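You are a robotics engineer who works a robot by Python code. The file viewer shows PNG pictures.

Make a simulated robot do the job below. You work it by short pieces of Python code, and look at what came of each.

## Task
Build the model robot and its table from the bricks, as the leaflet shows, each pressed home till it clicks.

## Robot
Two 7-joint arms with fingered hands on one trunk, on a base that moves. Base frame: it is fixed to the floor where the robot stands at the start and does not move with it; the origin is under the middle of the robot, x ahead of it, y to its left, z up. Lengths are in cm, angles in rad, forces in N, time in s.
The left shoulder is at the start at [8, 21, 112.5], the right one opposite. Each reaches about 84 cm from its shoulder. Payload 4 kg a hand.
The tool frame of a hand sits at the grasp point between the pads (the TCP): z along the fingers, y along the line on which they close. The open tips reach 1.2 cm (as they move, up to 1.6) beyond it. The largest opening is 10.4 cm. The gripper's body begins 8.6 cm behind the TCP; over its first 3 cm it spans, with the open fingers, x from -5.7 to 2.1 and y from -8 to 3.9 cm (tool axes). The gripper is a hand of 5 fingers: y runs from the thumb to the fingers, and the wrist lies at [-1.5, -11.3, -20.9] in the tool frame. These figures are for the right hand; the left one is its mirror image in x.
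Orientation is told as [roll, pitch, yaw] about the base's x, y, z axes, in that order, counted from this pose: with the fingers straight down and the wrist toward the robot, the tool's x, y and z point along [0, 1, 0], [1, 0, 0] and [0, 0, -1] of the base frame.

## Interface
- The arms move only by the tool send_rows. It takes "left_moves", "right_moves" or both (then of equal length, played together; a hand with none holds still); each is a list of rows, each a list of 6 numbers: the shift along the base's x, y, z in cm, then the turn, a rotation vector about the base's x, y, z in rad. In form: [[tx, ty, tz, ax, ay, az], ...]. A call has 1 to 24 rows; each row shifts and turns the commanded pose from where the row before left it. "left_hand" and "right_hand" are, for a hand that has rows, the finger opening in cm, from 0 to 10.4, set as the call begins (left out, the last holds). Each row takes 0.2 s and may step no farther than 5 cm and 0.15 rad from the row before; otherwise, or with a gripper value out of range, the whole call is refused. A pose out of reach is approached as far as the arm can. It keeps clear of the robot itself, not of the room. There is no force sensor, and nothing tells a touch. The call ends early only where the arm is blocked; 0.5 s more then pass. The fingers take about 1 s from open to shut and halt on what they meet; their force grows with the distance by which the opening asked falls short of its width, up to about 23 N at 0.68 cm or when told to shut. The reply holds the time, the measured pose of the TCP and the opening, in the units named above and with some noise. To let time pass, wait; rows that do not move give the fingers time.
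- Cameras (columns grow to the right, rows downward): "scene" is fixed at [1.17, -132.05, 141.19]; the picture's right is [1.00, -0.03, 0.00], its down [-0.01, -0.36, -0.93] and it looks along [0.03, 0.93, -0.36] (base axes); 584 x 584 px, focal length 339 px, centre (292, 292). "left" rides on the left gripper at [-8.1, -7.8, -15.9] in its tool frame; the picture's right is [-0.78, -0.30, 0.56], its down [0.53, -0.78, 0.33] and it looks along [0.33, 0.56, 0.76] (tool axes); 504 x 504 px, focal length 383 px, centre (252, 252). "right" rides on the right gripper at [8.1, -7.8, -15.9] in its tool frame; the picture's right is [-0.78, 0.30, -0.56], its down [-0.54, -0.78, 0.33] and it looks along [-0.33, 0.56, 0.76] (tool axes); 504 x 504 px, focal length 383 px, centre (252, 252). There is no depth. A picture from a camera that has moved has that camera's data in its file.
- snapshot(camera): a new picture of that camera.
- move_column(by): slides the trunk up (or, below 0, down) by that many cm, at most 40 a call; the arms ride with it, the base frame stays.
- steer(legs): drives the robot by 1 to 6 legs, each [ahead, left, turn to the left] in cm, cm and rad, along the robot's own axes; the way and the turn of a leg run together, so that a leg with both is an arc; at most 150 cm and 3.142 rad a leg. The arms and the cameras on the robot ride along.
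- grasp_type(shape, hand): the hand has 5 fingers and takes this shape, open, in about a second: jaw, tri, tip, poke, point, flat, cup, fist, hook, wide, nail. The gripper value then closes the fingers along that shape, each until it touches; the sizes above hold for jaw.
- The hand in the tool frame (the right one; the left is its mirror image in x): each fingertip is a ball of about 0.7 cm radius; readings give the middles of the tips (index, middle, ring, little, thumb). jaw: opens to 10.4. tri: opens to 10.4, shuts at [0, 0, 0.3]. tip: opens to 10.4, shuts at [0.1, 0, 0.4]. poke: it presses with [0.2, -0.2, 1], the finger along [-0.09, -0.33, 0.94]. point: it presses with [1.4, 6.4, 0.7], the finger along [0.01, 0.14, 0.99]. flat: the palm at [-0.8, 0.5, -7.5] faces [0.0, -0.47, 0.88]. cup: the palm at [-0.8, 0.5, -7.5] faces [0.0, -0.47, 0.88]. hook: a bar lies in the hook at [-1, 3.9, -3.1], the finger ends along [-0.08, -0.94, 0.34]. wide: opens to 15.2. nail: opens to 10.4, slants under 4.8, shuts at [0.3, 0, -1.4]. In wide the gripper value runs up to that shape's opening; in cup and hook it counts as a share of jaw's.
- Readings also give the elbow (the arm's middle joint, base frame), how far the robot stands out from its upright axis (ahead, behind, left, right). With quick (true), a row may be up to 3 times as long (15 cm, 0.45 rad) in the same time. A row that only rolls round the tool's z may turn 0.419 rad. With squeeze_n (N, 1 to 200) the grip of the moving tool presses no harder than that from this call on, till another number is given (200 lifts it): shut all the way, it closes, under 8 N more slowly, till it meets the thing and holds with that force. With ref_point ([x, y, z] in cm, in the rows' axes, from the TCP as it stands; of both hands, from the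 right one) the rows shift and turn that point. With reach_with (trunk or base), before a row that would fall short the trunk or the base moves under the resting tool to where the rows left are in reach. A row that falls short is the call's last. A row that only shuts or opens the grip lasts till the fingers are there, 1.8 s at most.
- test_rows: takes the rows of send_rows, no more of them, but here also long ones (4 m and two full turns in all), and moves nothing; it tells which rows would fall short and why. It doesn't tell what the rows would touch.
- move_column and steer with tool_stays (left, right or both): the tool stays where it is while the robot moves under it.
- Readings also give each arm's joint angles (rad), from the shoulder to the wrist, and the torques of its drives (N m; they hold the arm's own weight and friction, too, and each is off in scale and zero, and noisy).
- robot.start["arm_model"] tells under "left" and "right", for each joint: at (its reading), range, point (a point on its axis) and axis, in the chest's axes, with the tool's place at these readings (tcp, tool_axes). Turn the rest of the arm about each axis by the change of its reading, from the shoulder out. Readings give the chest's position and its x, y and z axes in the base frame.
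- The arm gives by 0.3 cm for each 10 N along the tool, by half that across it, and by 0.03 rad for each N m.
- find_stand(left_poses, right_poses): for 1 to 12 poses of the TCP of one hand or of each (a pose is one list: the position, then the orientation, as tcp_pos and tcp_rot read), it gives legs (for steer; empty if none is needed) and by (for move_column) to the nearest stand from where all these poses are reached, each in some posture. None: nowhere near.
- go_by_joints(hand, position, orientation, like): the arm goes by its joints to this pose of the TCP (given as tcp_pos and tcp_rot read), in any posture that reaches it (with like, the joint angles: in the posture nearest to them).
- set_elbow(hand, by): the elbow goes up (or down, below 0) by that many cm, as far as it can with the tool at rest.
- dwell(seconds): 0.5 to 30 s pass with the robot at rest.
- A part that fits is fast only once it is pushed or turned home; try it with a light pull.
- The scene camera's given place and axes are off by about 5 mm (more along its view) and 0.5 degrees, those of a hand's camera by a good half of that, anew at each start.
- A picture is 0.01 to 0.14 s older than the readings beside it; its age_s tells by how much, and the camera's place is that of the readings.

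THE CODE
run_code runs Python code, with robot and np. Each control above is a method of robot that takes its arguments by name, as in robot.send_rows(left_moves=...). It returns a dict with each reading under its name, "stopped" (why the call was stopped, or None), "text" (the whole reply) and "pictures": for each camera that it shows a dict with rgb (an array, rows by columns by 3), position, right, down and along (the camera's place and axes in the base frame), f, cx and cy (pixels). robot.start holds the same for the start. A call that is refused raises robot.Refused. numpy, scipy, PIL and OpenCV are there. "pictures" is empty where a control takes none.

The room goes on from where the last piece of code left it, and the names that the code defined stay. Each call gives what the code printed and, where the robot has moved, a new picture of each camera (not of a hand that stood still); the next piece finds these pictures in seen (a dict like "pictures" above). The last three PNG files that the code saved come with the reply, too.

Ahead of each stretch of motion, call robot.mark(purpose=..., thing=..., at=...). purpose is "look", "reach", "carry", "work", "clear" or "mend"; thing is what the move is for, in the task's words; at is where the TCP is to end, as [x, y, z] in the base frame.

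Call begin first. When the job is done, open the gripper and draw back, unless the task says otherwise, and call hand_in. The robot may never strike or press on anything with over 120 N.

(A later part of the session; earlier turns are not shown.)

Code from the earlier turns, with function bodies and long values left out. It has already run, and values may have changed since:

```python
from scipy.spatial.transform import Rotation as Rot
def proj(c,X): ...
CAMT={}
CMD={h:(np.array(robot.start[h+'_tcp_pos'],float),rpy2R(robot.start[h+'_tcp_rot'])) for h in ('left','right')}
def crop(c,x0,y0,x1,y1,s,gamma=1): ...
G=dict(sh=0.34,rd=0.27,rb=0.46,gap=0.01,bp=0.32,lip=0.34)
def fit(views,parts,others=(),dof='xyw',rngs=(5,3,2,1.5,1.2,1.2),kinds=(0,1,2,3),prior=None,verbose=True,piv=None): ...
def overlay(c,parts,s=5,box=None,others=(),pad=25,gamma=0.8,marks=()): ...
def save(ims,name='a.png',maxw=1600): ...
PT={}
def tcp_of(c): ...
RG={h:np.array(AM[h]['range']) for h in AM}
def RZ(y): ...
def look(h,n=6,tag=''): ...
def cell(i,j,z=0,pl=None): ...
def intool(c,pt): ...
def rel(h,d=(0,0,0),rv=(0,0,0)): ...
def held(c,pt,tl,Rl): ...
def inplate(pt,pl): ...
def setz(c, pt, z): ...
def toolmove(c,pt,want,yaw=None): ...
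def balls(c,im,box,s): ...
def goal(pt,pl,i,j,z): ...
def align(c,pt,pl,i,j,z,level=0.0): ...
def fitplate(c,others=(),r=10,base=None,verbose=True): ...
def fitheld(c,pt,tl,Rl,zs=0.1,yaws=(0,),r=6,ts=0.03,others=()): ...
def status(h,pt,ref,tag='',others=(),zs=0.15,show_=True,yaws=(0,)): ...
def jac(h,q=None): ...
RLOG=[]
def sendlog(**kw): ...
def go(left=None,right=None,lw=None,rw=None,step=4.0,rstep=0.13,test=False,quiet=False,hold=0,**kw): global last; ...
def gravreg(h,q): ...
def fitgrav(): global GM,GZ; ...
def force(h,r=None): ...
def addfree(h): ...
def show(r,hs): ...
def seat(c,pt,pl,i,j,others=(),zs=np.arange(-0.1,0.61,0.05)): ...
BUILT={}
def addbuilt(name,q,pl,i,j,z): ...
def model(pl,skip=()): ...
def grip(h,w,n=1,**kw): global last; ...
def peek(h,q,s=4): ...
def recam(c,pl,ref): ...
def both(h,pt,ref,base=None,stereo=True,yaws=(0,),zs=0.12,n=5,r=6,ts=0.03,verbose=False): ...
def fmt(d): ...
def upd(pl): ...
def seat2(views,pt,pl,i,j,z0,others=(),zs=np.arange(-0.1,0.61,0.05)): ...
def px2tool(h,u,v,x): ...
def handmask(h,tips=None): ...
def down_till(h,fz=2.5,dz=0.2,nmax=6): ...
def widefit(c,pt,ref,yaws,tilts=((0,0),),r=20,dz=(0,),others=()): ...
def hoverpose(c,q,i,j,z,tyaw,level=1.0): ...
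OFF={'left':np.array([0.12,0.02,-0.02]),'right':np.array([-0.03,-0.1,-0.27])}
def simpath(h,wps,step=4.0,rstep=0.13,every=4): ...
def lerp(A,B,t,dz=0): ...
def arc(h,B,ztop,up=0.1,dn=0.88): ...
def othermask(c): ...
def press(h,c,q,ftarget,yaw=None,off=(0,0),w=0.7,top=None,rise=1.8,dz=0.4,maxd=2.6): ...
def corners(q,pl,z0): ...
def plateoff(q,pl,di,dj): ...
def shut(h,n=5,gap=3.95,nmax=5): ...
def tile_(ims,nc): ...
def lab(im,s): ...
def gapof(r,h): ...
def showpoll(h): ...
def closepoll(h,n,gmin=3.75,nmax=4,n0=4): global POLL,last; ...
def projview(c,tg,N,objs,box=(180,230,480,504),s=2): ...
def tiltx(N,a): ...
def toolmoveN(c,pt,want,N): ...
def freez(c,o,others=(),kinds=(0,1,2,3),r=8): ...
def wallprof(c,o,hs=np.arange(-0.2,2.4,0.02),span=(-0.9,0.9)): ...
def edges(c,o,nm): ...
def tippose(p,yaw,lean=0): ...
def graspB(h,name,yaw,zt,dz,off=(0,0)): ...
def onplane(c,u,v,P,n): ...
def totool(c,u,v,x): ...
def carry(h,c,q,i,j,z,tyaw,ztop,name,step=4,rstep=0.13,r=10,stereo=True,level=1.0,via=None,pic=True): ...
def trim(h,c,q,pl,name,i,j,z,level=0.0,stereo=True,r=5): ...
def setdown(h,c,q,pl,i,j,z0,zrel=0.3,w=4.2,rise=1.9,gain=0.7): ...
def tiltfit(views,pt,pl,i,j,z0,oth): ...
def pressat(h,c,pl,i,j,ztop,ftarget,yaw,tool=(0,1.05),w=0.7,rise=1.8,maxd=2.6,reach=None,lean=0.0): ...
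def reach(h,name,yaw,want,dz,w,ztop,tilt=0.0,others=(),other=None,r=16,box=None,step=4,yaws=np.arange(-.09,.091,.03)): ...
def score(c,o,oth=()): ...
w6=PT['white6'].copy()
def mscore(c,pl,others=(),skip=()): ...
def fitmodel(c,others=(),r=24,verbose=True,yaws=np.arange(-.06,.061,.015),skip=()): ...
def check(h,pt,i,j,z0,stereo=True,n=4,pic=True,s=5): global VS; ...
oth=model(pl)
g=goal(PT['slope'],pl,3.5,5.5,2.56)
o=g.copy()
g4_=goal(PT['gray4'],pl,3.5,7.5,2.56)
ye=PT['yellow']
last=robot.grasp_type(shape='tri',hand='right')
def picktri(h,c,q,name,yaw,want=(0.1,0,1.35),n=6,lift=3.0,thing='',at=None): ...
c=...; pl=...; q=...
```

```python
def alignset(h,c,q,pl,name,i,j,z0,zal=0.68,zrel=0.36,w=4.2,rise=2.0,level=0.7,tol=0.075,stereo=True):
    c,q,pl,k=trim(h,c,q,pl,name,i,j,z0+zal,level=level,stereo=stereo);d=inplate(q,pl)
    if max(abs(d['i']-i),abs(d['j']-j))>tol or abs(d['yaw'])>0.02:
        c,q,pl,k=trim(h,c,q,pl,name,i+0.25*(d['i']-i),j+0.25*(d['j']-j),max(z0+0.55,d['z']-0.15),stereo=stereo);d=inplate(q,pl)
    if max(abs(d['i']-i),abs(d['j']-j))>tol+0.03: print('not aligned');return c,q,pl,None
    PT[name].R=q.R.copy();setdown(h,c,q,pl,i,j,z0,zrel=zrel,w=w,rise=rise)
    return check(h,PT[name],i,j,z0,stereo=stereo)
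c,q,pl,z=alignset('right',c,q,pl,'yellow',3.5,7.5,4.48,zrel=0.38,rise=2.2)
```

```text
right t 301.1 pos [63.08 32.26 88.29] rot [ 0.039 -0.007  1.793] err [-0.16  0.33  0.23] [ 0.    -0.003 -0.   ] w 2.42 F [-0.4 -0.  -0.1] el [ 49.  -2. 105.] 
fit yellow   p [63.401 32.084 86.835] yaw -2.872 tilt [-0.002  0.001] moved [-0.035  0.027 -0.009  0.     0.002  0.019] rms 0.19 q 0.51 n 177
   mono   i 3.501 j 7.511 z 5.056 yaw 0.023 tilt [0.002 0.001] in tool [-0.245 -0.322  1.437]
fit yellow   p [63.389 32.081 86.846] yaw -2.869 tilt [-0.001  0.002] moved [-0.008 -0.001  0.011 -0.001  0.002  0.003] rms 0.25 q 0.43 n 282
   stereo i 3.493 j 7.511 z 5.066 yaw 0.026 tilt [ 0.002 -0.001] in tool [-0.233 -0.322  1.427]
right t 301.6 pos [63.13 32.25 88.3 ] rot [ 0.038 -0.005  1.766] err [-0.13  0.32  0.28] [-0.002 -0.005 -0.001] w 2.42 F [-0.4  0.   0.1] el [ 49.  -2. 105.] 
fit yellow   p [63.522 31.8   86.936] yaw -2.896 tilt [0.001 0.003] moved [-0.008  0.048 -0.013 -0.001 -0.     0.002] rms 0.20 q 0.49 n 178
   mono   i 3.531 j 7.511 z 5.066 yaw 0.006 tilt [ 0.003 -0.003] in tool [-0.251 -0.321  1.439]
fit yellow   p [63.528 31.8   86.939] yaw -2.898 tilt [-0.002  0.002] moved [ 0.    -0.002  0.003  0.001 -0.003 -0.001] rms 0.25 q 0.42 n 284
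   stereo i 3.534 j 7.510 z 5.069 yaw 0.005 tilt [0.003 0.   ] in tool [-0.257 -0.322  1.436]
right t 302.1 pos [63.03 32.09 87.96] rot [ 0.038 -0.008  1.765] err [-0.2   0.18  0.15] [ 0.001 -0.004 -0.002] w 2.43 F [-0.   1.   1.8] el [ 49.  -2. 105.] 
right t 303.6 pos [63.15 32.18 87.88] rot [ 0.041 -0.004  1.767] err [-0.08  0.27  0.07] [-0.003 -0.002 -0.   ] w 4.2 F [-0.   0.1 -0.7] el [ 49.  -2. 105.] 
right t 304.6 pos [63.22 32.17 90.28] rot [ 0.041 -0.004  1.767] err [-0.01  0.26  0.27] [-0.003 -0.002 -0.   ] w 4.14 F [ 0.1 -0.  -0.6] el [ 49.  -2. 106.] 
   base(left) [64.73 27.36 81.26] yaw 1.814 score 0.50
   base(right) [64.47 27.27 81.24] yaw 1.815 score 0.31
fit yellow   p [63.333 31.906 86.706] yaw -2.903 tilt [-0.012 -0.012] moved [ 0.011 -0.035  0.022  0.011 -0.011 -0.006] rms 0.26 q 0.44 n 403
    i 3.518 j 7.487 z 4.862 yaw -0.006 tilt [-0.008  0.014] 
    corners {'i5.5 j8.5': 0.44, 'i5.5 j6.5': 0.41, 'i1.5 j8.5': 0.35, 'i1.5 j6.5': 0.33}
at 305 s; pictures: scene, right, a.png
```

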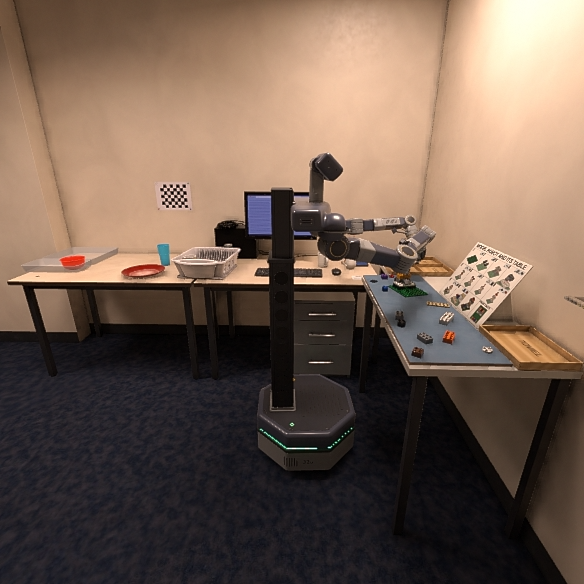

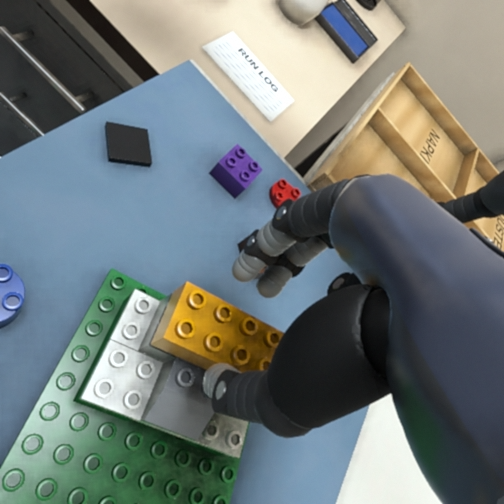

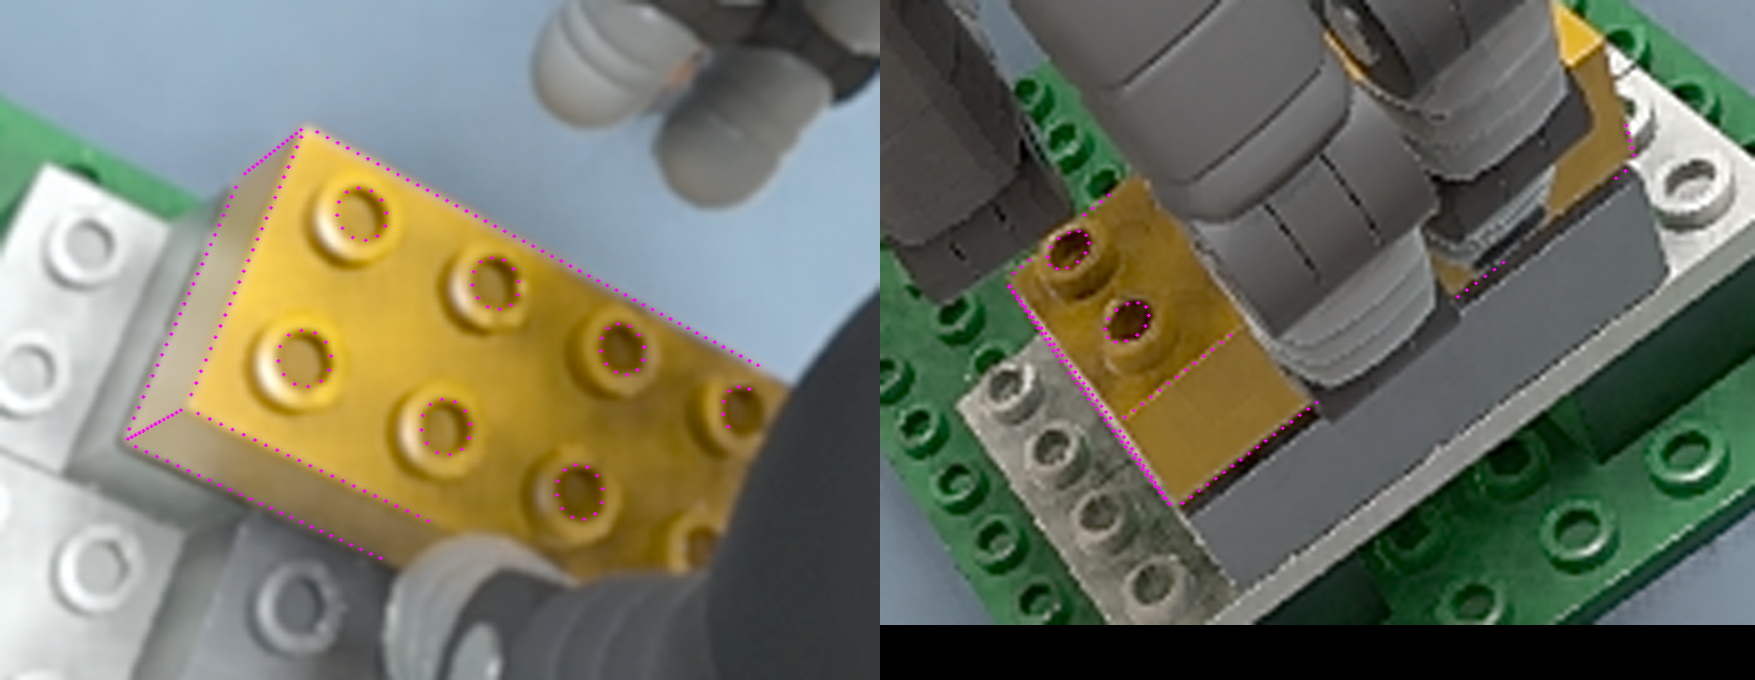

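```python
robot.mark(purpose='work',thing='yellow 2x4 brick',at=[float(v) for v in cell(3.5,6.7,4.48+1.92+0.44+1.1)])
pressat('right',c,pl,3.52,7.5,4.48+1.92+0.44+0.36,22,pl.yaw,tool=(0,1.3))
c,q,pl,z=check('right',PT['yellow'],3.5,7.5,4.48)
```

```text
press [(0.55, 90.05, [-0.1, 0.6, 6.6]), (1.25, 89.8, [0.4, -0.6, 15.1]), (1.67, 89.73, [-0.8, -1.8, 21.6]), (1.87, 89.77, [-0.5, -2.6, 24.5])]
right t 310.2 pos [63.53 30.61 91.68] rot [0.001 0.001 1.815] err [-0.19  0.26  0.4 ] [-0.002 -0.001 -0.001] w 0.65 F [ 0.2  0.4 -1. ] el [ 49.  -3. 106.] 
   base(left) [64.76 27.11 81.23] yaw 1.840 score 0.33
   base(right) [64.24 28.56 81.3 ] yaw 1.840 score 0.36
fit yellow   p [62.925 33.174 86.657] yaw -2.875 tilt [ 0.046 -0.103] moved [-0.003  0.009 -0.083 -0.012  0.015 -0.003] rms 0.31 q 0.31 n 531
    i 3.479 j 7.497 z 4.756 yaw -0.003 tilt [-0.112 -0.017] 
    corners {'i5.5 j8.5': 0.4, 'i5.5 j6.5': 0.04, 'i1.5 j8.5': 0.51, 'i1.5 j6.5': 0.15}
at 310 s; pictures: scene, right, a.png
```

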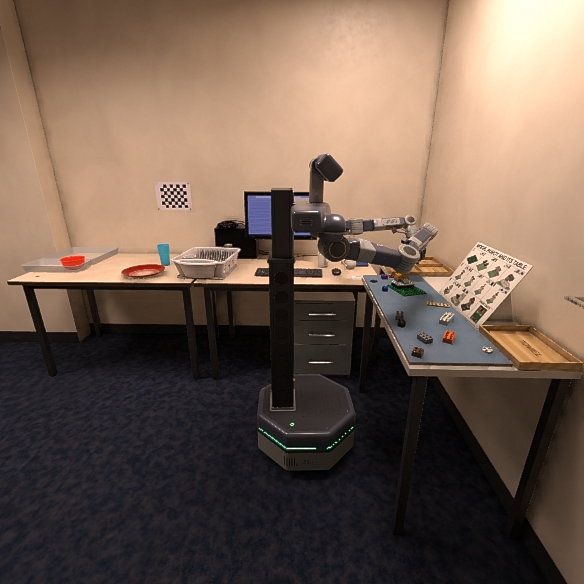

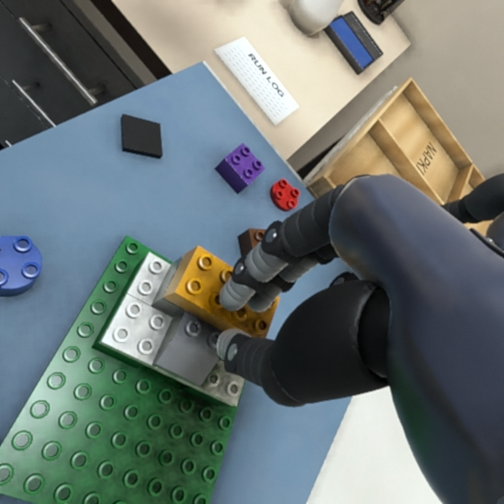

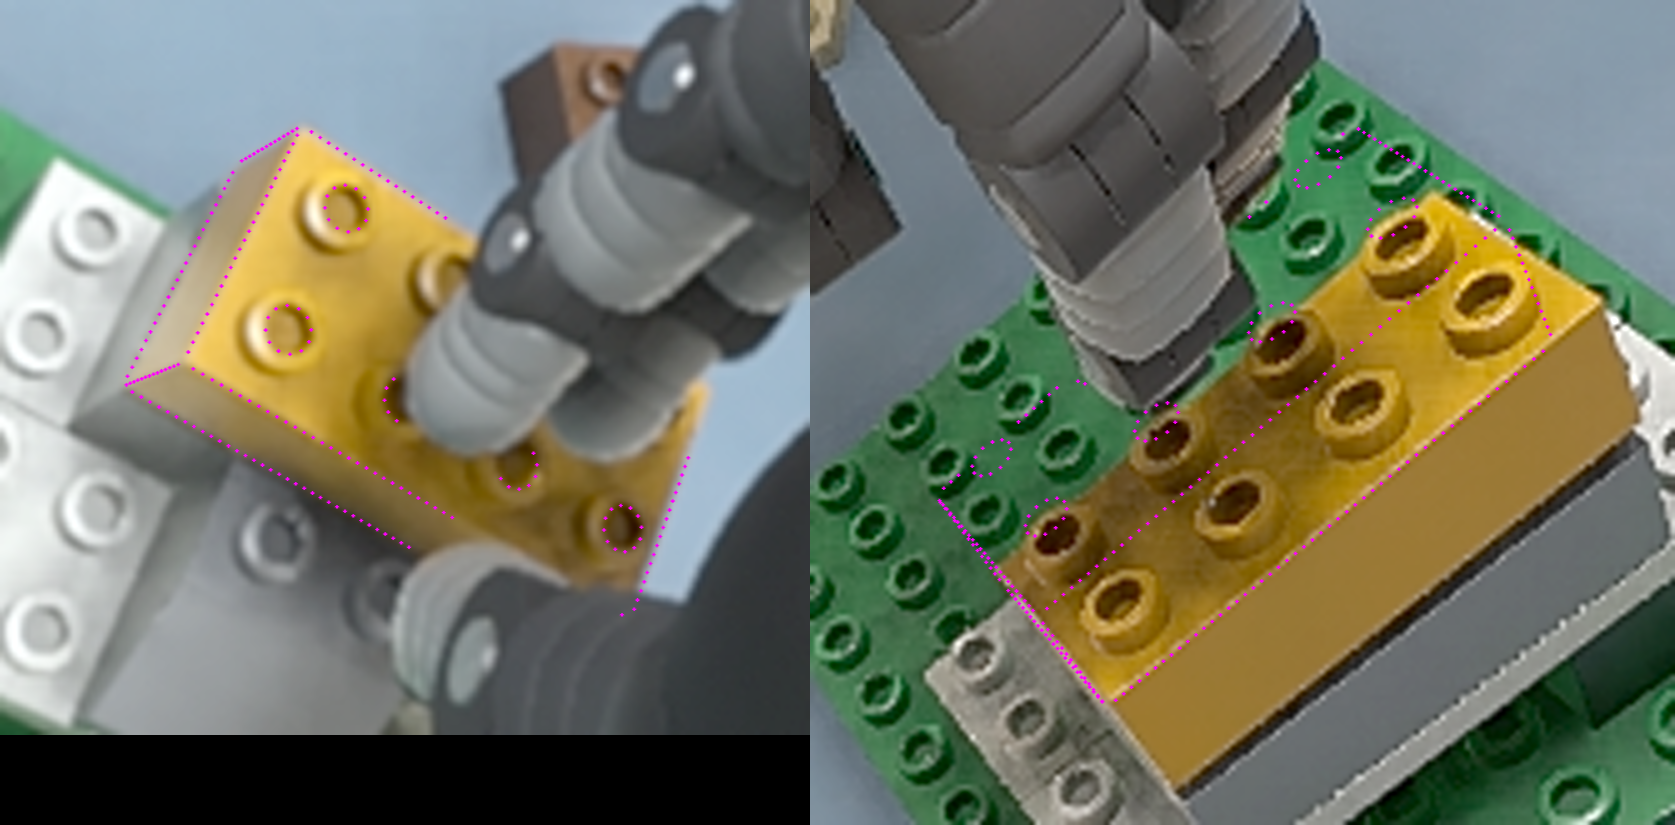

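```python
for r,kw in RLOG[-7:]: print(r['t'],r['right_tcp_pos'],r['right_tcp_rot'],r['right_grip_width'],np.array(r['right_fingertips'])[[0,1,4]].tolist(),force('right',r),kw)
PT['plate'].p[:2]=[64.35,28.6]
c,q,pl,z=check('right',PT['yellow'],3.5,7.5,4.48)
```

```text
304.6 [63.22, 32.17, 90.28] [0.041, -0.004, 1.767] 4.14 [[0.87, 2.75, 0.38], [-0.96, 2.92, 0.43], [-0.01, -2.95, 0.3]] [ 0.1 -0.  -0.6] {}
305.9 [63.58, 30.66, 90.88] [0.003, 0.0, 1.814] 0.77 [[0.84, 1.01, 0.27], [-0.92, 1.05, 0.43], [-0.06, -1.18, 0.38]] [ 0.   0.1 -0.2] {'right_hand': 0.7}
307.0 [63.47, 30.81, 90.05] [-0.001, -0.003, 1.815] 0.77 [[0.84, 1.01, 0.27], [-0.97, 0.83, 0.32], [-0.06, -1.18, 0.38]] [-0.1  0.6  6.6] {}
307.7 [63.6, 30.79, 89.8] [-0.006, -0.008, 1.814] 0.57 [[0.8, 0.82, 0.41], [-0.98, 0.71, 0.23], [-0.06, -1.18, 0.38]] [ 0.4 -0.6 15.1] {}
308.4 [63.51, 30.77, 89.73] [-0.01, -0.014, 1.815] 0.78 [[0.79, 0.89, 0.26], [-0.93, 0.87, 0.26], [-0.06, -1.18, 0.38]] [-0.8 -1.8 21.6] {}
309.1 [63.56, 30.77, 89.77] [-0.012, -0.016, 1.815] 0.7 [[0.91, 1.02, 0.43], [-0.89, 0.9, 0.19], [-0.06, -1.18, 0.38]] [-0.5 -2.6 24.5] {}
310.2 [63.53, 30.61, 91.68] [0.001, 0.001, 1.815] 0.65 [[0.91, 1.02, 0.43], [-0.77, 1.7, 0.8], [-0.06, -1.18, 0.38]] [ 0.2  0.4 -1. ] {}
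   base(left) [64.33 28.69 81.24] yaw 1.840 score 0.52
   base(right) [64.24 28.56 81.3 ] yaw 1.840 score 0.35
fit yellow   p [62.946 33.232 86.569] yaw -2.868 tilt [ 0.035 -0.09 ] moved [ 0.028 -0.018 -0.056  0.032  0.02   0.004] rms 0.27 q 0.43 n 565
    i 3.501 j 7.528 z 4.670 yaw 0.004 tilt [-0.096 -0.011] 
    corners {'i5.5 j8.5': 0.31, 'i5.5 j6.5': 0.0, 'i1.5 j8.5': 0.38, 'i1.5 j6.5': 0.07}
at 310 s; pictures: a.png
```

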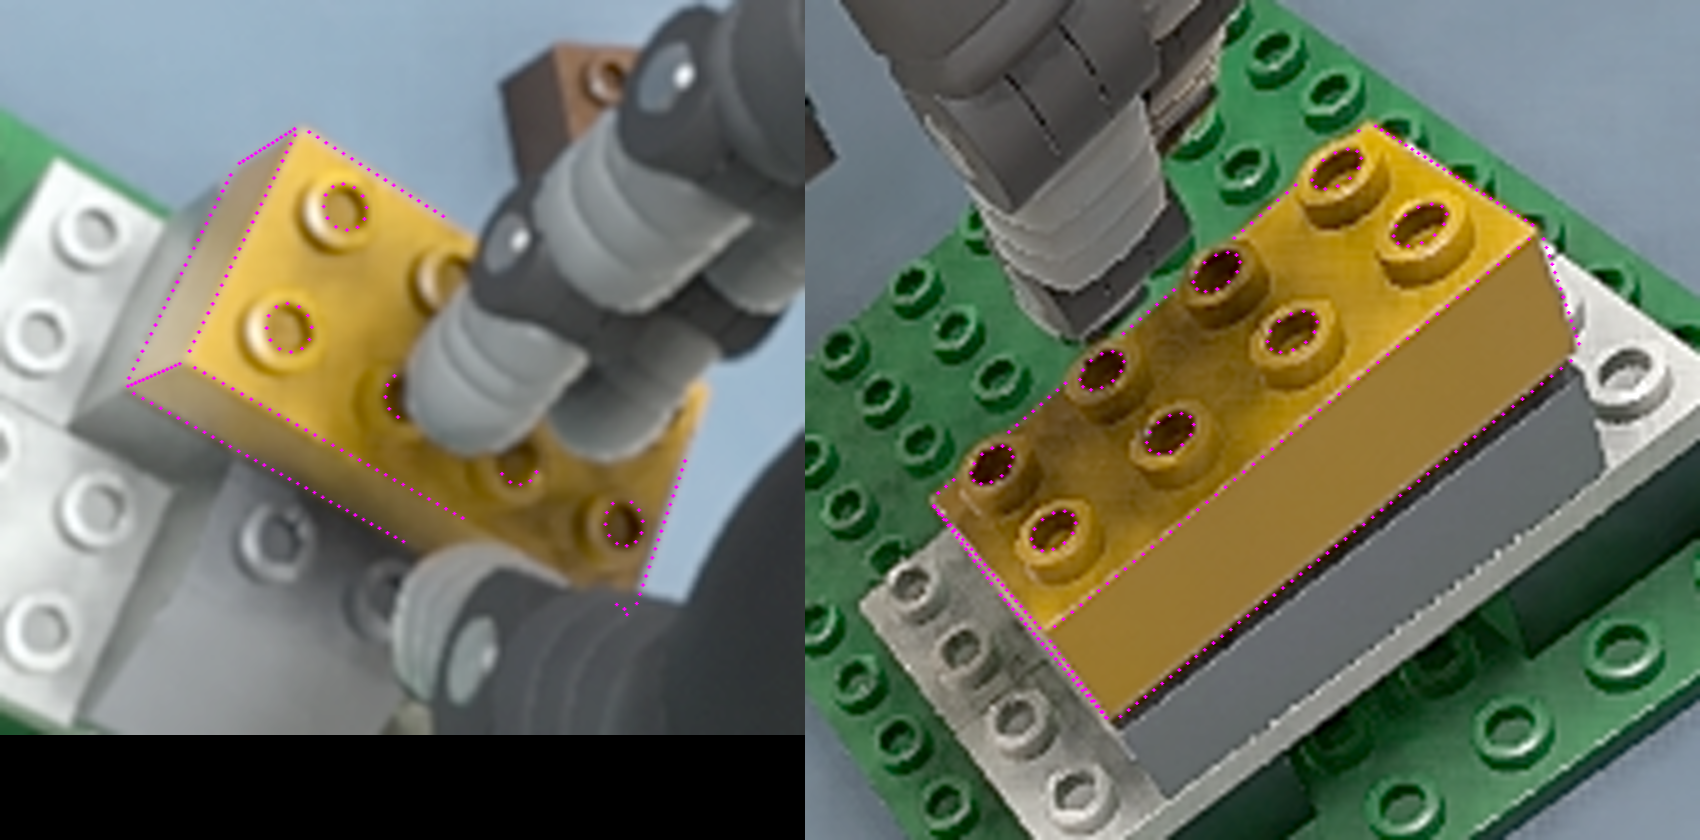

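```python
last=robot.grasp_type(shape='poke',hand='right');print(last['right_fingertips'],last['right_grip_width'],last['right_tcp_pos'])
c=look('right',4);o=look('left',4)
save([balls(c,crop(c,140,200,340,400,4,.8),np.array((140,200,340,400)),4),crop(o,280,0,504,200,4,.8)],'a.png',2000)
```

```text
[[0.15, 0.62, 0.51], [-0.9, -0.45, -4.47], [-2.52, -0.69, -5.02], [-3.94, -0.89, -5.53], [1.24, 0.08, -3.81]] 0.0 [63.56, 30.6, 91.66]
at 312 s; pictures: scene, right, a.png
```

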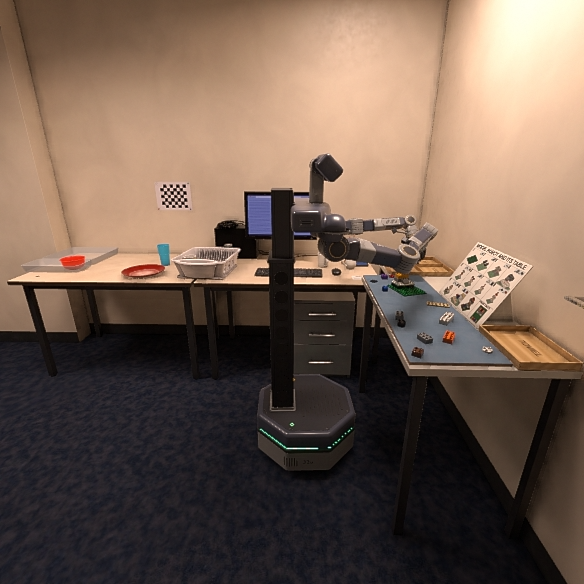

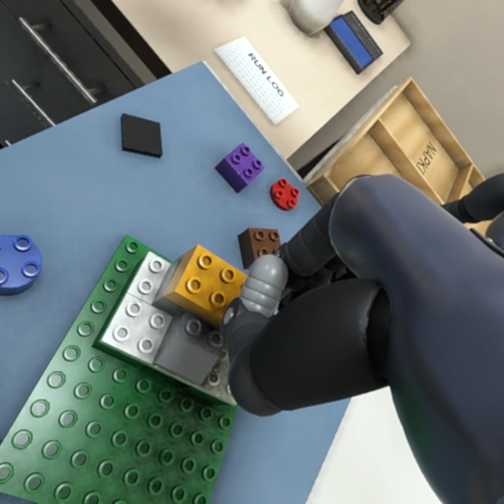

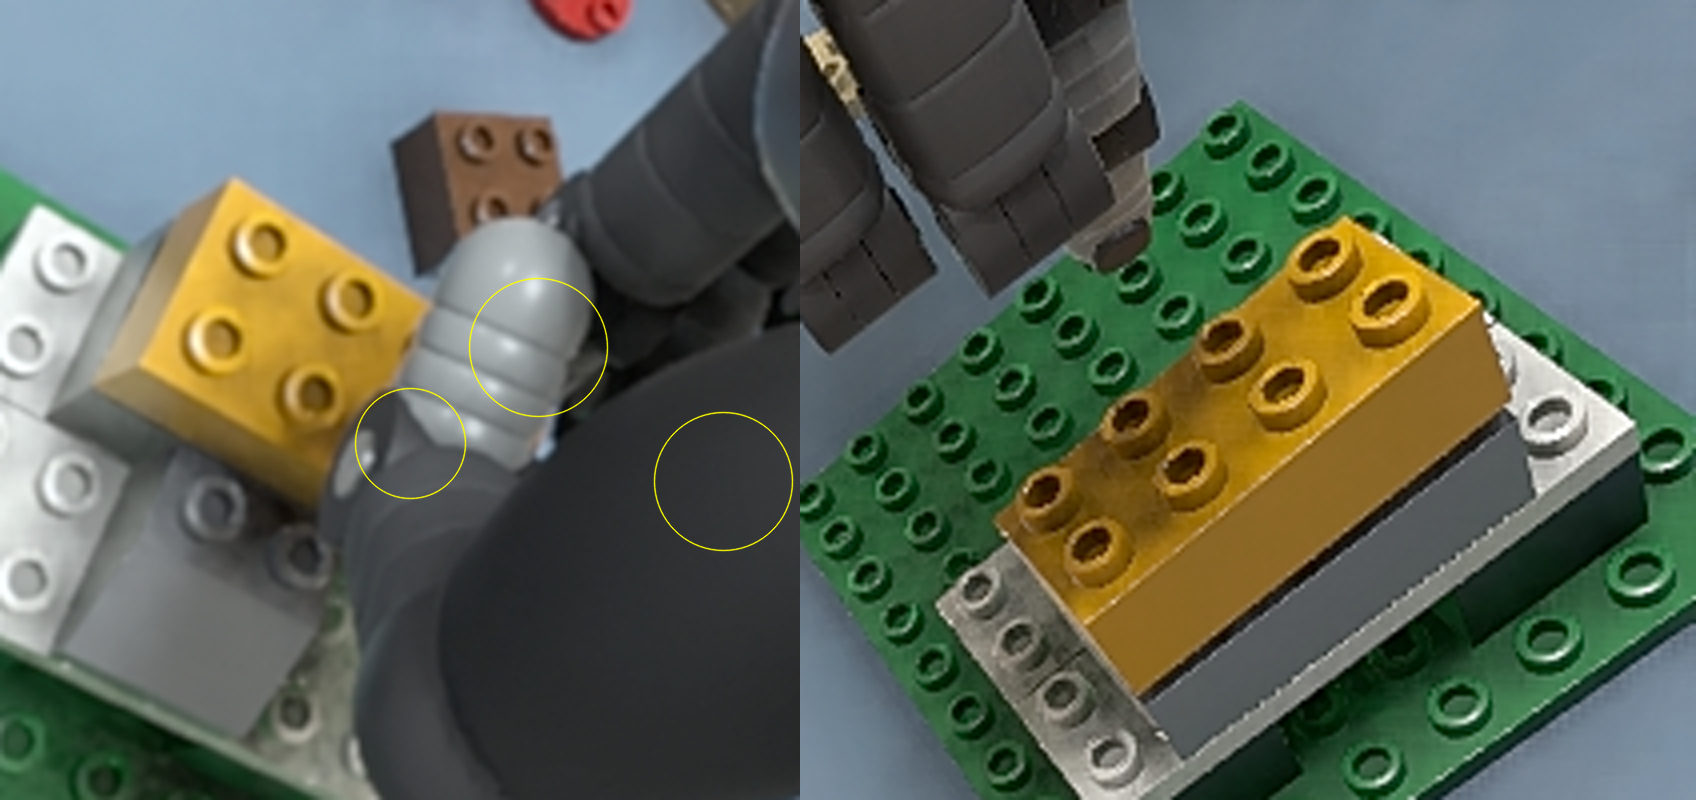

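```python
def poke(h,c,pl,i,j,ztop,ftarget,yaw,maxd=2.4,rise=1.7,lean=0.0,tip=None,clear=0.9,nail=(-0.06,0.40,0.83)):
    """nail tip of the poking finger onto (i,j,ztop)"""
    sx=1 if h=='right' else -1;p,M=tcp_of(c);cp,cM=c['cmd'];N=tiltx(RZ(yaw),lean);nl=np.array(nail)*[sx,1,1]
    f=lambda ball:(cp+cell(i,j,ztop,pl)-N@(np.array(ball)+nl)-p,N@M.T@cM)
    W=f((0.26*sx,0.03,0.34));zc=max(CMD[h][0][2],W[0][2]+clear)
    wp=[(W[0]+[0,0,clear],W[1])]
    if zc>W[0][2]+clear+0.8: wp=[(np.r_[0.3*CMD[h][0][:2]+0.7*W[0][:2],W[0][2]+clear+0.5*(zc-W[0][2]-clear)],W[1])]+wp
    go(**{h:wp},step=1.5,quiet=True);b=last[h+'_fingertips'][0];print('   tip',b);W=f(b)
    go(**{h:[(W[0]+[0,0,0.35],W[1]),(W[0]+[0,0,-0.55],W[1])]},step=0.6,quiet=True);d=0.55;log=[]
    while True:
        F=force(h);log.append((round(d,2),round(last[h+'_tcp_pos'][2],2),F.tolist(),last[h+'_fingertips'][0]))
        if F[2]>=ftarget or d>=maxd: break
        s=float(np.clip((ftarget+1.5-F[2])/20,0.2,0.4 if F[2]<2 else 0.7));go(**{h:[rel(h,(0,0,-s))]},step=0.7,quiet=True);d+=s
    for x in log: print('   ',x)
    go(**{h:[rel(h,(0,0,d-0.4)),rel(h,(0,0,d-0.4+rise))]},step=0.5)
robot.mark(purpose='work',thing='yellow 2x4 brick',at=[float(v) for v in cell(3.5,7.3,4.48+1.92+1.1)])
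plc=fitmodel(c,[q])
poke('right',c,plc,3.5,7.5,4.48+1.92+0.2,24,pl.yaw)
c,q,pl,z=check('right',PT['yellow'],3.5,7.5,4.48)
```

```text
base(right) [64.24 28.59 81.3 ] yaw 1.841 score 0.33
   tip [0.16, 0.01, 0.41]
    (0.55, 89.36, [1.6, 1.0, 9.9], [0.26, -0.15, 0.15])
    (1.25, 89.3, [-0.1, 1.2, 18.9], [0.23, -0.37, 0.24])
    (1.58, 89.32, [-0.3, -0.9, 24.9], [0.23, -0.37, 0.24])
right t 317.2 pos [63.2  32.89 90.77] rot [-0.001  0.002  1.838] err [-0.13  0.24  0.15] [-0.004 -0.003 -0.005] w 0.0 F [-0.3 -0.1 -0.1] el [ 49.  -1. 106.] 
   base(left) [64.26 28.87 81.24] yaw 1.843 score 0.51
   base(right) [64.24 28.71 81.37] yaw 1.844 score 0.34
fit yellow   p [62.937 33.352 86.455] yaw -2.869 tilt [-0.004 -0.011] moved [-0.009 -0.005  0.005  0.011 -0.003 -0.001] rms 0.29 q 0.38 n 596
    i 3.501 j 7.510 z 4.485 yaw -0.001 tilt [-0.01   0.006] 
    corners {'i5.5 j8.5': 0.04, 'i5.5 j6.5': 0.01, 'i1.5 j8.5': 0.0, 'i1.5 j6.5': -0.03}
at 317 s; pictures: scene, right, a.png
```

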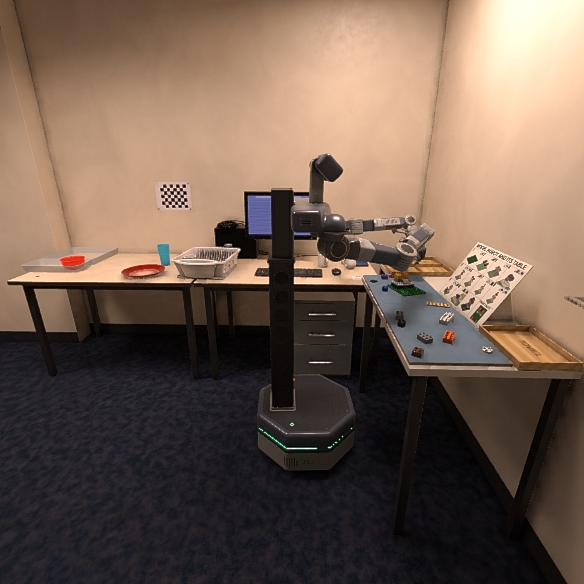

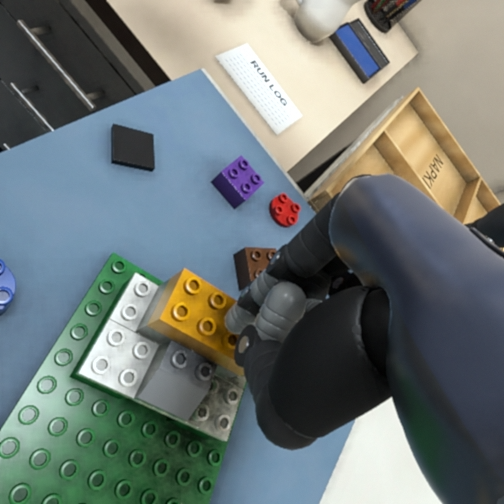

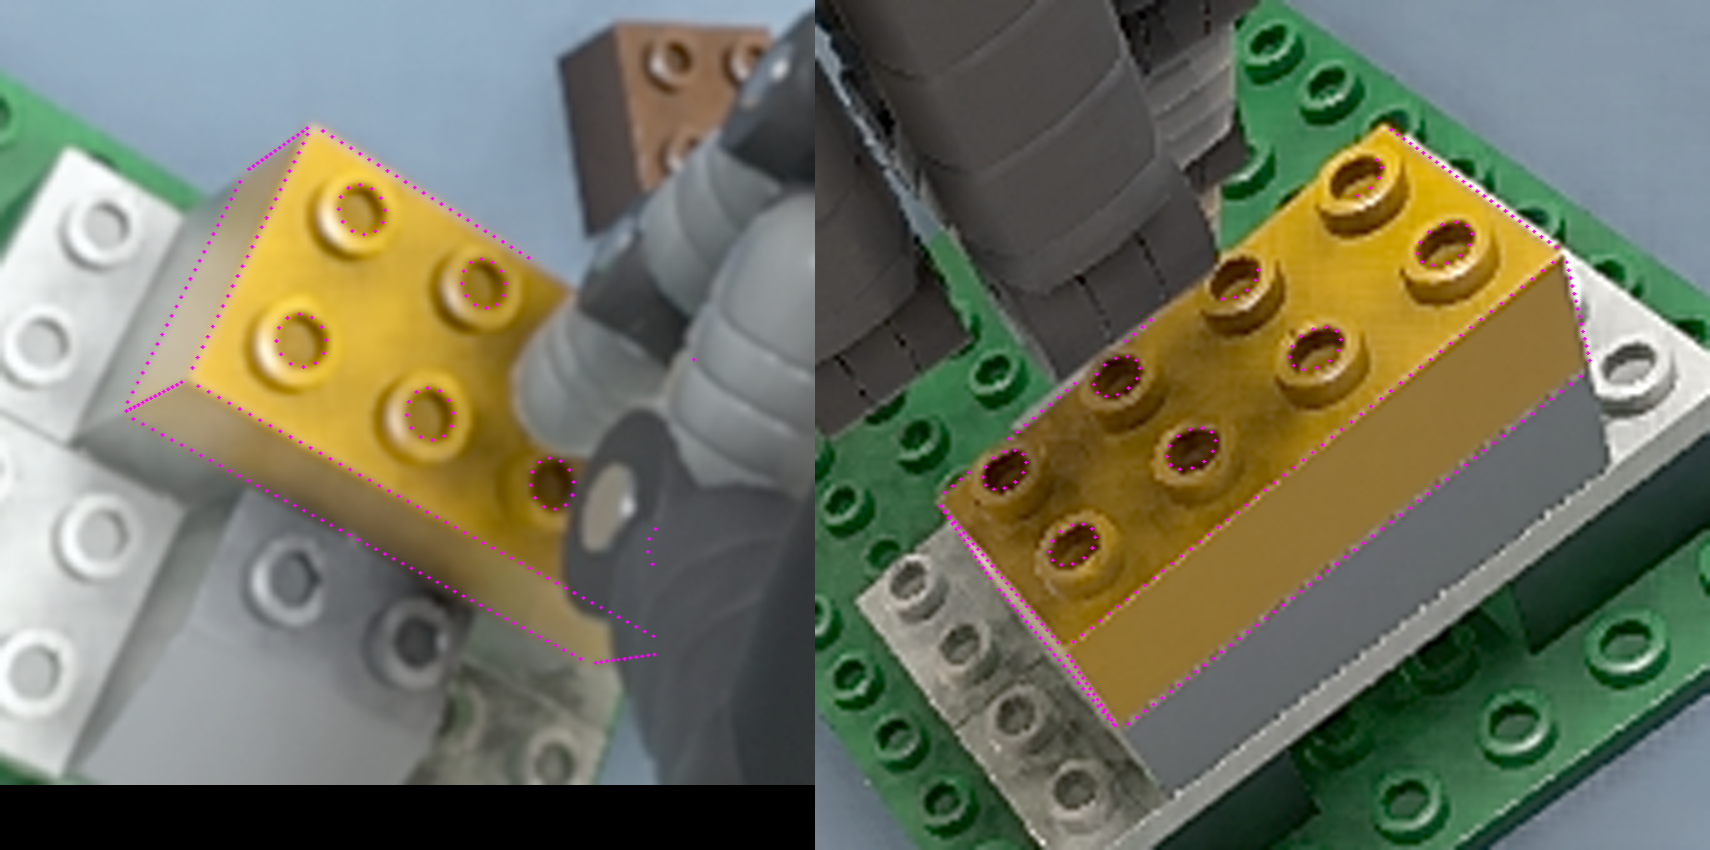

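```python
addbuilt('yellow',q,pl,3.5,7.5,4.48);PT['white6']=w6.copy()
print(RG['right'].round(2).tolist(),last['right_joint angles'])
for yg,yp in ((-0.72,1.843),(2.42,1.843),(-0.72,-1.3)):
    print('grasp',yg,'place',yp);A_=(w6.p+[0,0,1.4],RZ(yg));B_=(cell(3.5,7.5,6.4+1.5),RZ(yp))
    simpath('right',[(A_[0]+[0,0,4],A_[1]),A_,(A_[0]+[0,0,8],A_[1]),B_],every=7)
```

```text
[[-1.87, 1.87], [-1.15, 2.16], [-2.57, 2.57], [0.03, 2.57], [-2.86, 2.86], [-2.01, 2.01], [-3.0, 3.0]] [-0.25, 1.405, -1.105, 0.682, 1.634, -1.36, -1.004]
grasp -0.72 place 1.843
0 [-0.14  1.36 -1.13  0.83  1.59 -1.3  -0.86] margin 0.70 elbow [ 49.  -4. 105.]
7 [ 0.4   1.24 -1.31  1.52  1.08 -1.17  0.23] margin 0.84 elbow [ 45. -19. 102.]
14 [ 0.62  1.17 -1.36  1.71  0.63 -1.49  1.02] margin 0.52 elbow [ 41. -24. 101.]
21 [ 0.66  1.14 -1.32  1.6   0.48 -1.74  1.41] margin 0.26 elbow [ 40. -25. 100.]
28 [ 0.58  1.21 -1.3   1.72  0.72 -1.49  0.92] margin 0.51 elbow [ 42. -23. 102.]
35 [ 0.32  1.26 -1.27  1.46  1.16 -1.18  0.1 ] margin 0.83 elbow [ 46. -17. 103.]
42 [-0.26  1.39 -1.13  0.65  1.66 -1.34 -1.04] margin 0.61 elbow [ 49.  -1. 106.]
grasp 2.42 place 1.843
0 [-0.16  1.37 -1.1   0.72  1.66 -1.42 -1.11] margin 0.59 elbow [ 49.  -4. 106.]
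7 [ 0.28  1.34 -1.12  0.68  1.7  -1.87 -1.82] margin 0.14 elbow [ 47. -16. 105.]
14 [ 0.32  1.44 -1.14  0.52  1.69 -2.03 -2.06] margin -0.02 elbow [ 48. -18. 108.]
21 [-0.    1.34 -1.09  0.8   1.69 -1.54 -1.25] margin 0.46 elbow [ 49.  -8. 105.]
24 [-0.27  1.38 -1.11  0.65  1.64 -1.34 -1.04] margin 0.61 elbow [ 49.  -0. 106.]
grasp -0.72 place -1.3
0 [-0.14  1.36 -1.13  0.83  1.59 -1.3  -0.86] margin 0.70 elbow [ 49.  -4. 105.]
7 [ 0.4   1.24 -1.31  1.52  1.08 -1.17  0.23] margin 0.84 elbow [ 45. -19. 102.]
14 [ 0.62  1.17 -1.36  1.71  0.63 -1.49  1.02] margin 0.52 elbow [ 41. -24. 101.]
21 [ 0.66  1.14 -1.32  1.6   0.48 -1.74  1.41] margin 0.26 elbow [ 40. -25. 100.]
28 [-0.15  1.28 -1.15  1.14  0.51 -2.13  1.96] margin -0.13 elbow [ 49.  -4. 103.]
33 [-1.3   1.75 -1.1  -0.87  0.5  -1.54  1.89] margin -0.90 elbow [ 41.  15. 110.]
at 317 s; pictures: none, as the robot has not moved
```

```python
def camat_(h,p,N):
    t,Rc=CAMT[h];A=N@Rc;return dict(position=p+N@t,right=A[:,0],down=A[:,1],along=A[:,2],f=383,cx=252,cy=252)
o=look('left',1);k_=camat_('left',*tcp_of(o));print(proj(k_,cell(3.5,7.5,6.4)),proj(o,cell(3.5,7.5,6.4)))
for P_,yw in (((72.5,44,90.5),-1.374),((72,45.5,94),-1.374),((71,46,94.5),-1.374),((71,46,94.5),-1.55),((71,46,99),-1.55)):
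    k_=camat_('left',np.array(P_),RZ(yw));print(P_,yw,[proj(k_,cell(*x)).round().tolist() for x in ((0.5,8.5,9),(6.5,8.5,9),(3.5,7.5,14),(-.5,9.5,0),(7.5,9.5,0),(3.5,0,0))])
```

```text
[387.691 104.935] [388.936 107.863]
(72.5, 44, 90.5) -1.374 [[483.0, 12.0], [315.0, 152.0], [338.0, -10.0], [541.0, 122.0], [363.0, 249.0], [333.0, 80.0]]
(72, 45.5, 94) -1.374 [[468.0, 54.0], [327.0, 168.0], [348.0, 39.0], [521.0, 141.0], [367.0, 250.0], [339.0, 97.0]]
(71, 46, 94.5) -1.374 [[447.0, 65.0], [315.0, 173.0], [332.0, 52.0], [502.0, 146.0], [355.0, 252.0], [331.0, 102.0]]
(71, 46, 94.5) -1.55 [[395.0, 66.0], [290.0, 179.0], [291.0, 63.0], [457.0, 137.0], [338.0, 254.0], [292.0, 122.0]]
(71, 46, 99) -1.55 [[412.0, 110.0], [318.0, 207.0], [323.0, 110.0], [464.0, 166.0], [357.0, 270.0], [311.0, 145.0]]
at 317 s; pictures: none, as the robot has not moved
```

```python
robot.mark(purpose='reach',thing='white 2x6 brick',at=[float(v) for v in w6.p+[0,0,1.35]])
go(right=[rel('right',(0.3,-3.5,1.0))],quiet=True)
last=robot.grasp_type(shape='tri',hand='right');last=robot.grasp_type(shape='poke',hand='left')
PARK=(np.array([71,46,94.5]),RZ(-1.45))
c,q=reach('right','white6',w6.yaw-np.pi/2,(0,0,1.35),2.7,4.1,89.5,other=[PARK],rstep=0.13) if False else reach('right','white6',w6.yaw-np.pi/2,(0,0,1.35),2.7,4.1,89.5,other=[PARK])
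```

```text
left t 326.0 pos [70.89 45.98 94.4 ] rot [ 0.    -0.006 -1.447] err [-0.11 -0.02 -0.1 ] [-0.006 -0.001  0.003] w 0.01 F [ 0.1 -0.   0.5] el [ 41.  57. 111.] 
right t 326.0 pos [67.83 -8.   85.4 ] rot [-0.003  0.006 -0.717] err [-0.23  0.48  0.32] [0.002 0.006 0.004] w 4.1 F [-0.   0.3 -0.4] el [ 40. -25.  99.] 
fit white6   p [68.045 -7.999 81.301] yaw 0.857 tilt [0. 0.] moved [-0.029 -0.021  0.007] rms 0.22 q 0.47 n 352
   in tool [0.054 0.25  4.24 ]
at 326 s; pictures: scene, right, left, a.png
```

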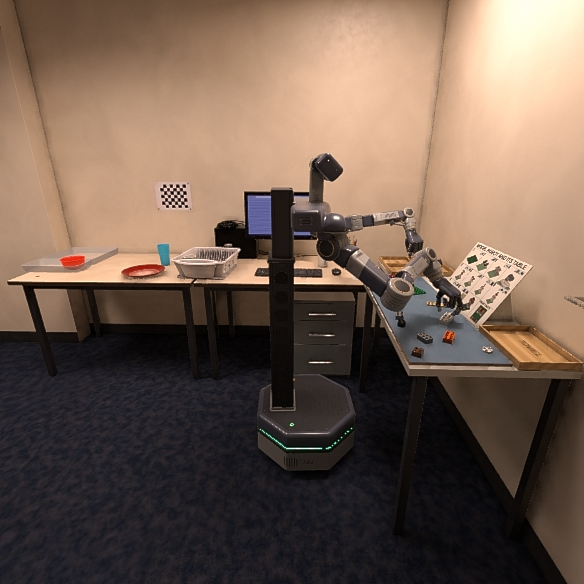

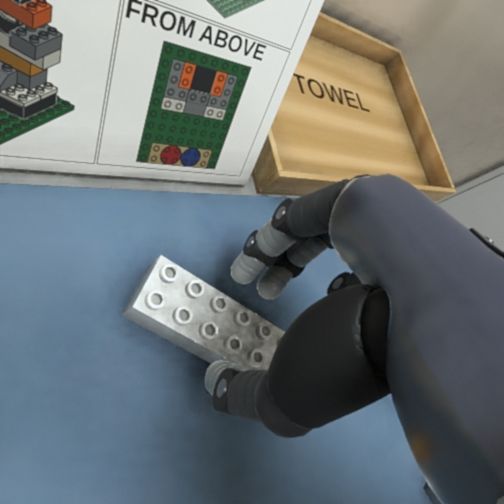

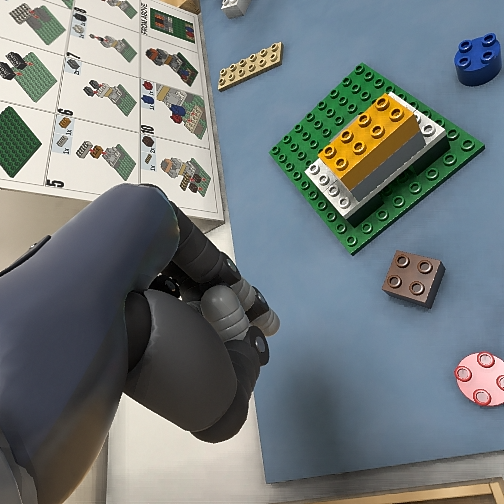

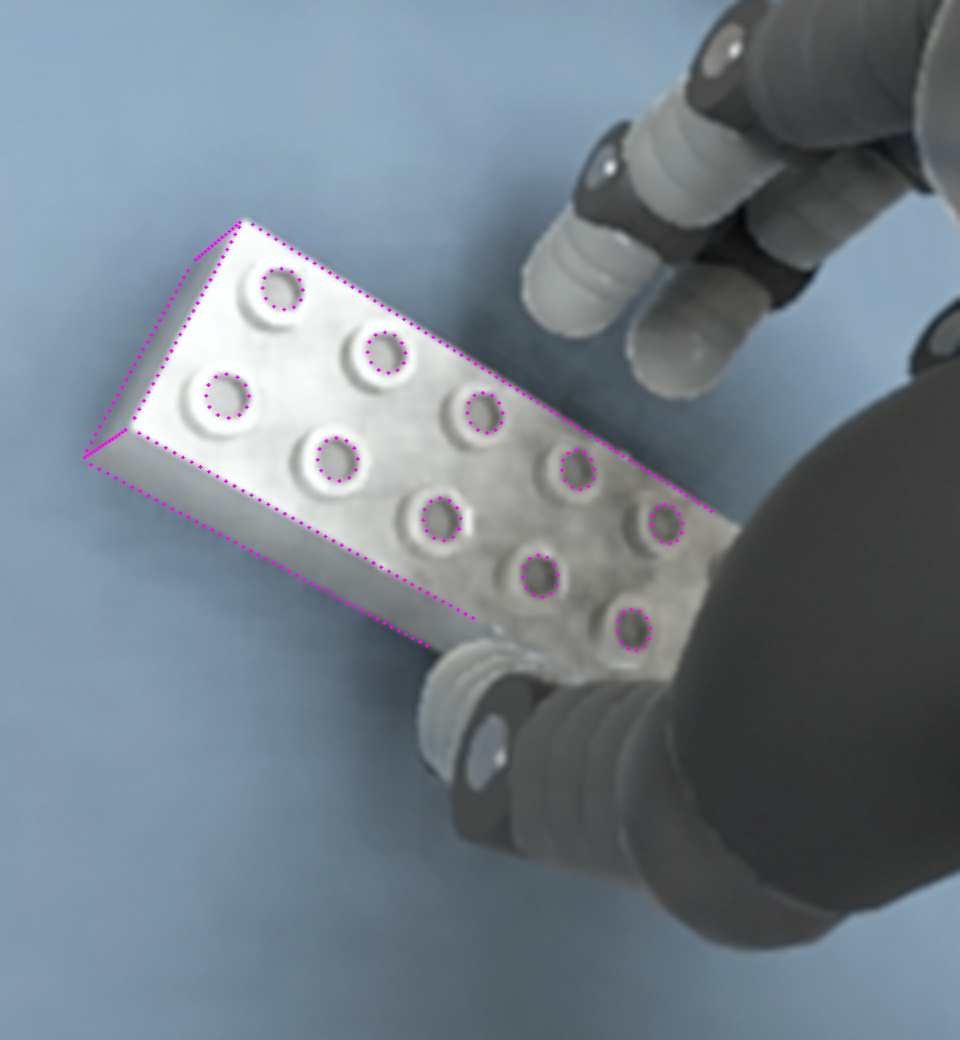

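```python
OFF['right']=np.array([0.13,-0.3,-0.27])
c,q=picktri('right',c,q,'white6',q.yaw-np.pi/2,thing='white 2x6 brick',at=cell(3.5,7.5,6.4+1.6))
if q is not None and intool(c,q)[0][2]<2.4 and score(c,q)>0.25:
    c,q,pl,k=carry('right',c,q,3.5,7.5,6.4+1.15,1.78,92.0,'white6')
```

```text
right t 327.2 pos [68.04 -8.43 82.45] rot [ 0.     0.001 -0.719] err [-0.16  0.25  0.26] [ 0.     0.006 -0.002] w 4.11 F [-0.1  0.1  2.3] el [ 39. -25.  98.] 
right t 327.9 pos [67.94 -8.23 82.4 ] rot [-0.001  0.002 -0.718] err [-0.26  0.45  0.21] [ 0.     0.008 -0.001] w 2.82 F [-0.6  0.5  1.5] el [ 39. -25.  98.] 
   tips [[0.86, 1.89, 0.35], [-0.86, 1.98, 0.36], [0.03, -2.45, 0.33]]
right t 329.0 pos [68.07 -8.51 85.44] rot [-0.001 -0.001 -0.719] err [-0.13  0.17  0.25] [-0.002  0.006 -0.002] w 2.61 F [-0.3 -0.3  0.1] el [ 40. -25.  99.] 
   tips [[0.86, 1.89, 0.35], [-0.86, 1.98, 0.36], [-0.01, -2.35, 0.29]]
  score 0.51 in tool [ 0.155 -0.282  1.272] yaw 0.884 tilt [0.024 0.019] z 84.3
  score 0.25 in tool [0.088 0.064 3.812] yaw 0.900 tilt [-0.044  0.029] z 81.76
right t 334.3 pos [63.05 33.52 90.82] rot [0.025 0.001 1.808] err [-0.15  0.17  0.44] [-0.004 -0.007 -0.004] w 2.59 F [-0.1 -0.1  0.2] el [ 49.  -0. 107.] 
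   tips [[0.86, 1.89, 0.35], [-0.86, 1.98, 0.36], [-0.01, -2.35, 0.29]]
fit white6   p [62.985 33.164 89.67 ] yaw -2.869 tilt [-0.007  0.011] moved [ 0.003 -0.     0.018 -0.007  0.003  0.002] rms 0.20 q 0.49 n 255
   mono   i 3.539 j 7.378 z 7.789 yaw -0.002 tilt [0.011 0.003] in tool [ 0.162 -0.295  1.254]
fit white6   p [62.991 33.177 89.647] yaw -2.869 tilt [-0.008  0.011] moved [ 0.004  0.013 -0.023  0.    -0.001  0.   ] rms 0.20 q 0.50 n 464
   stereo i 3.544 j 7.385 z 7.766 yaw -0.001 tilt [0.011 0.004] in tool [ 0.153 -0.283  1.277]
at 334 s; pictures: scene, right, b.png, a.png
```

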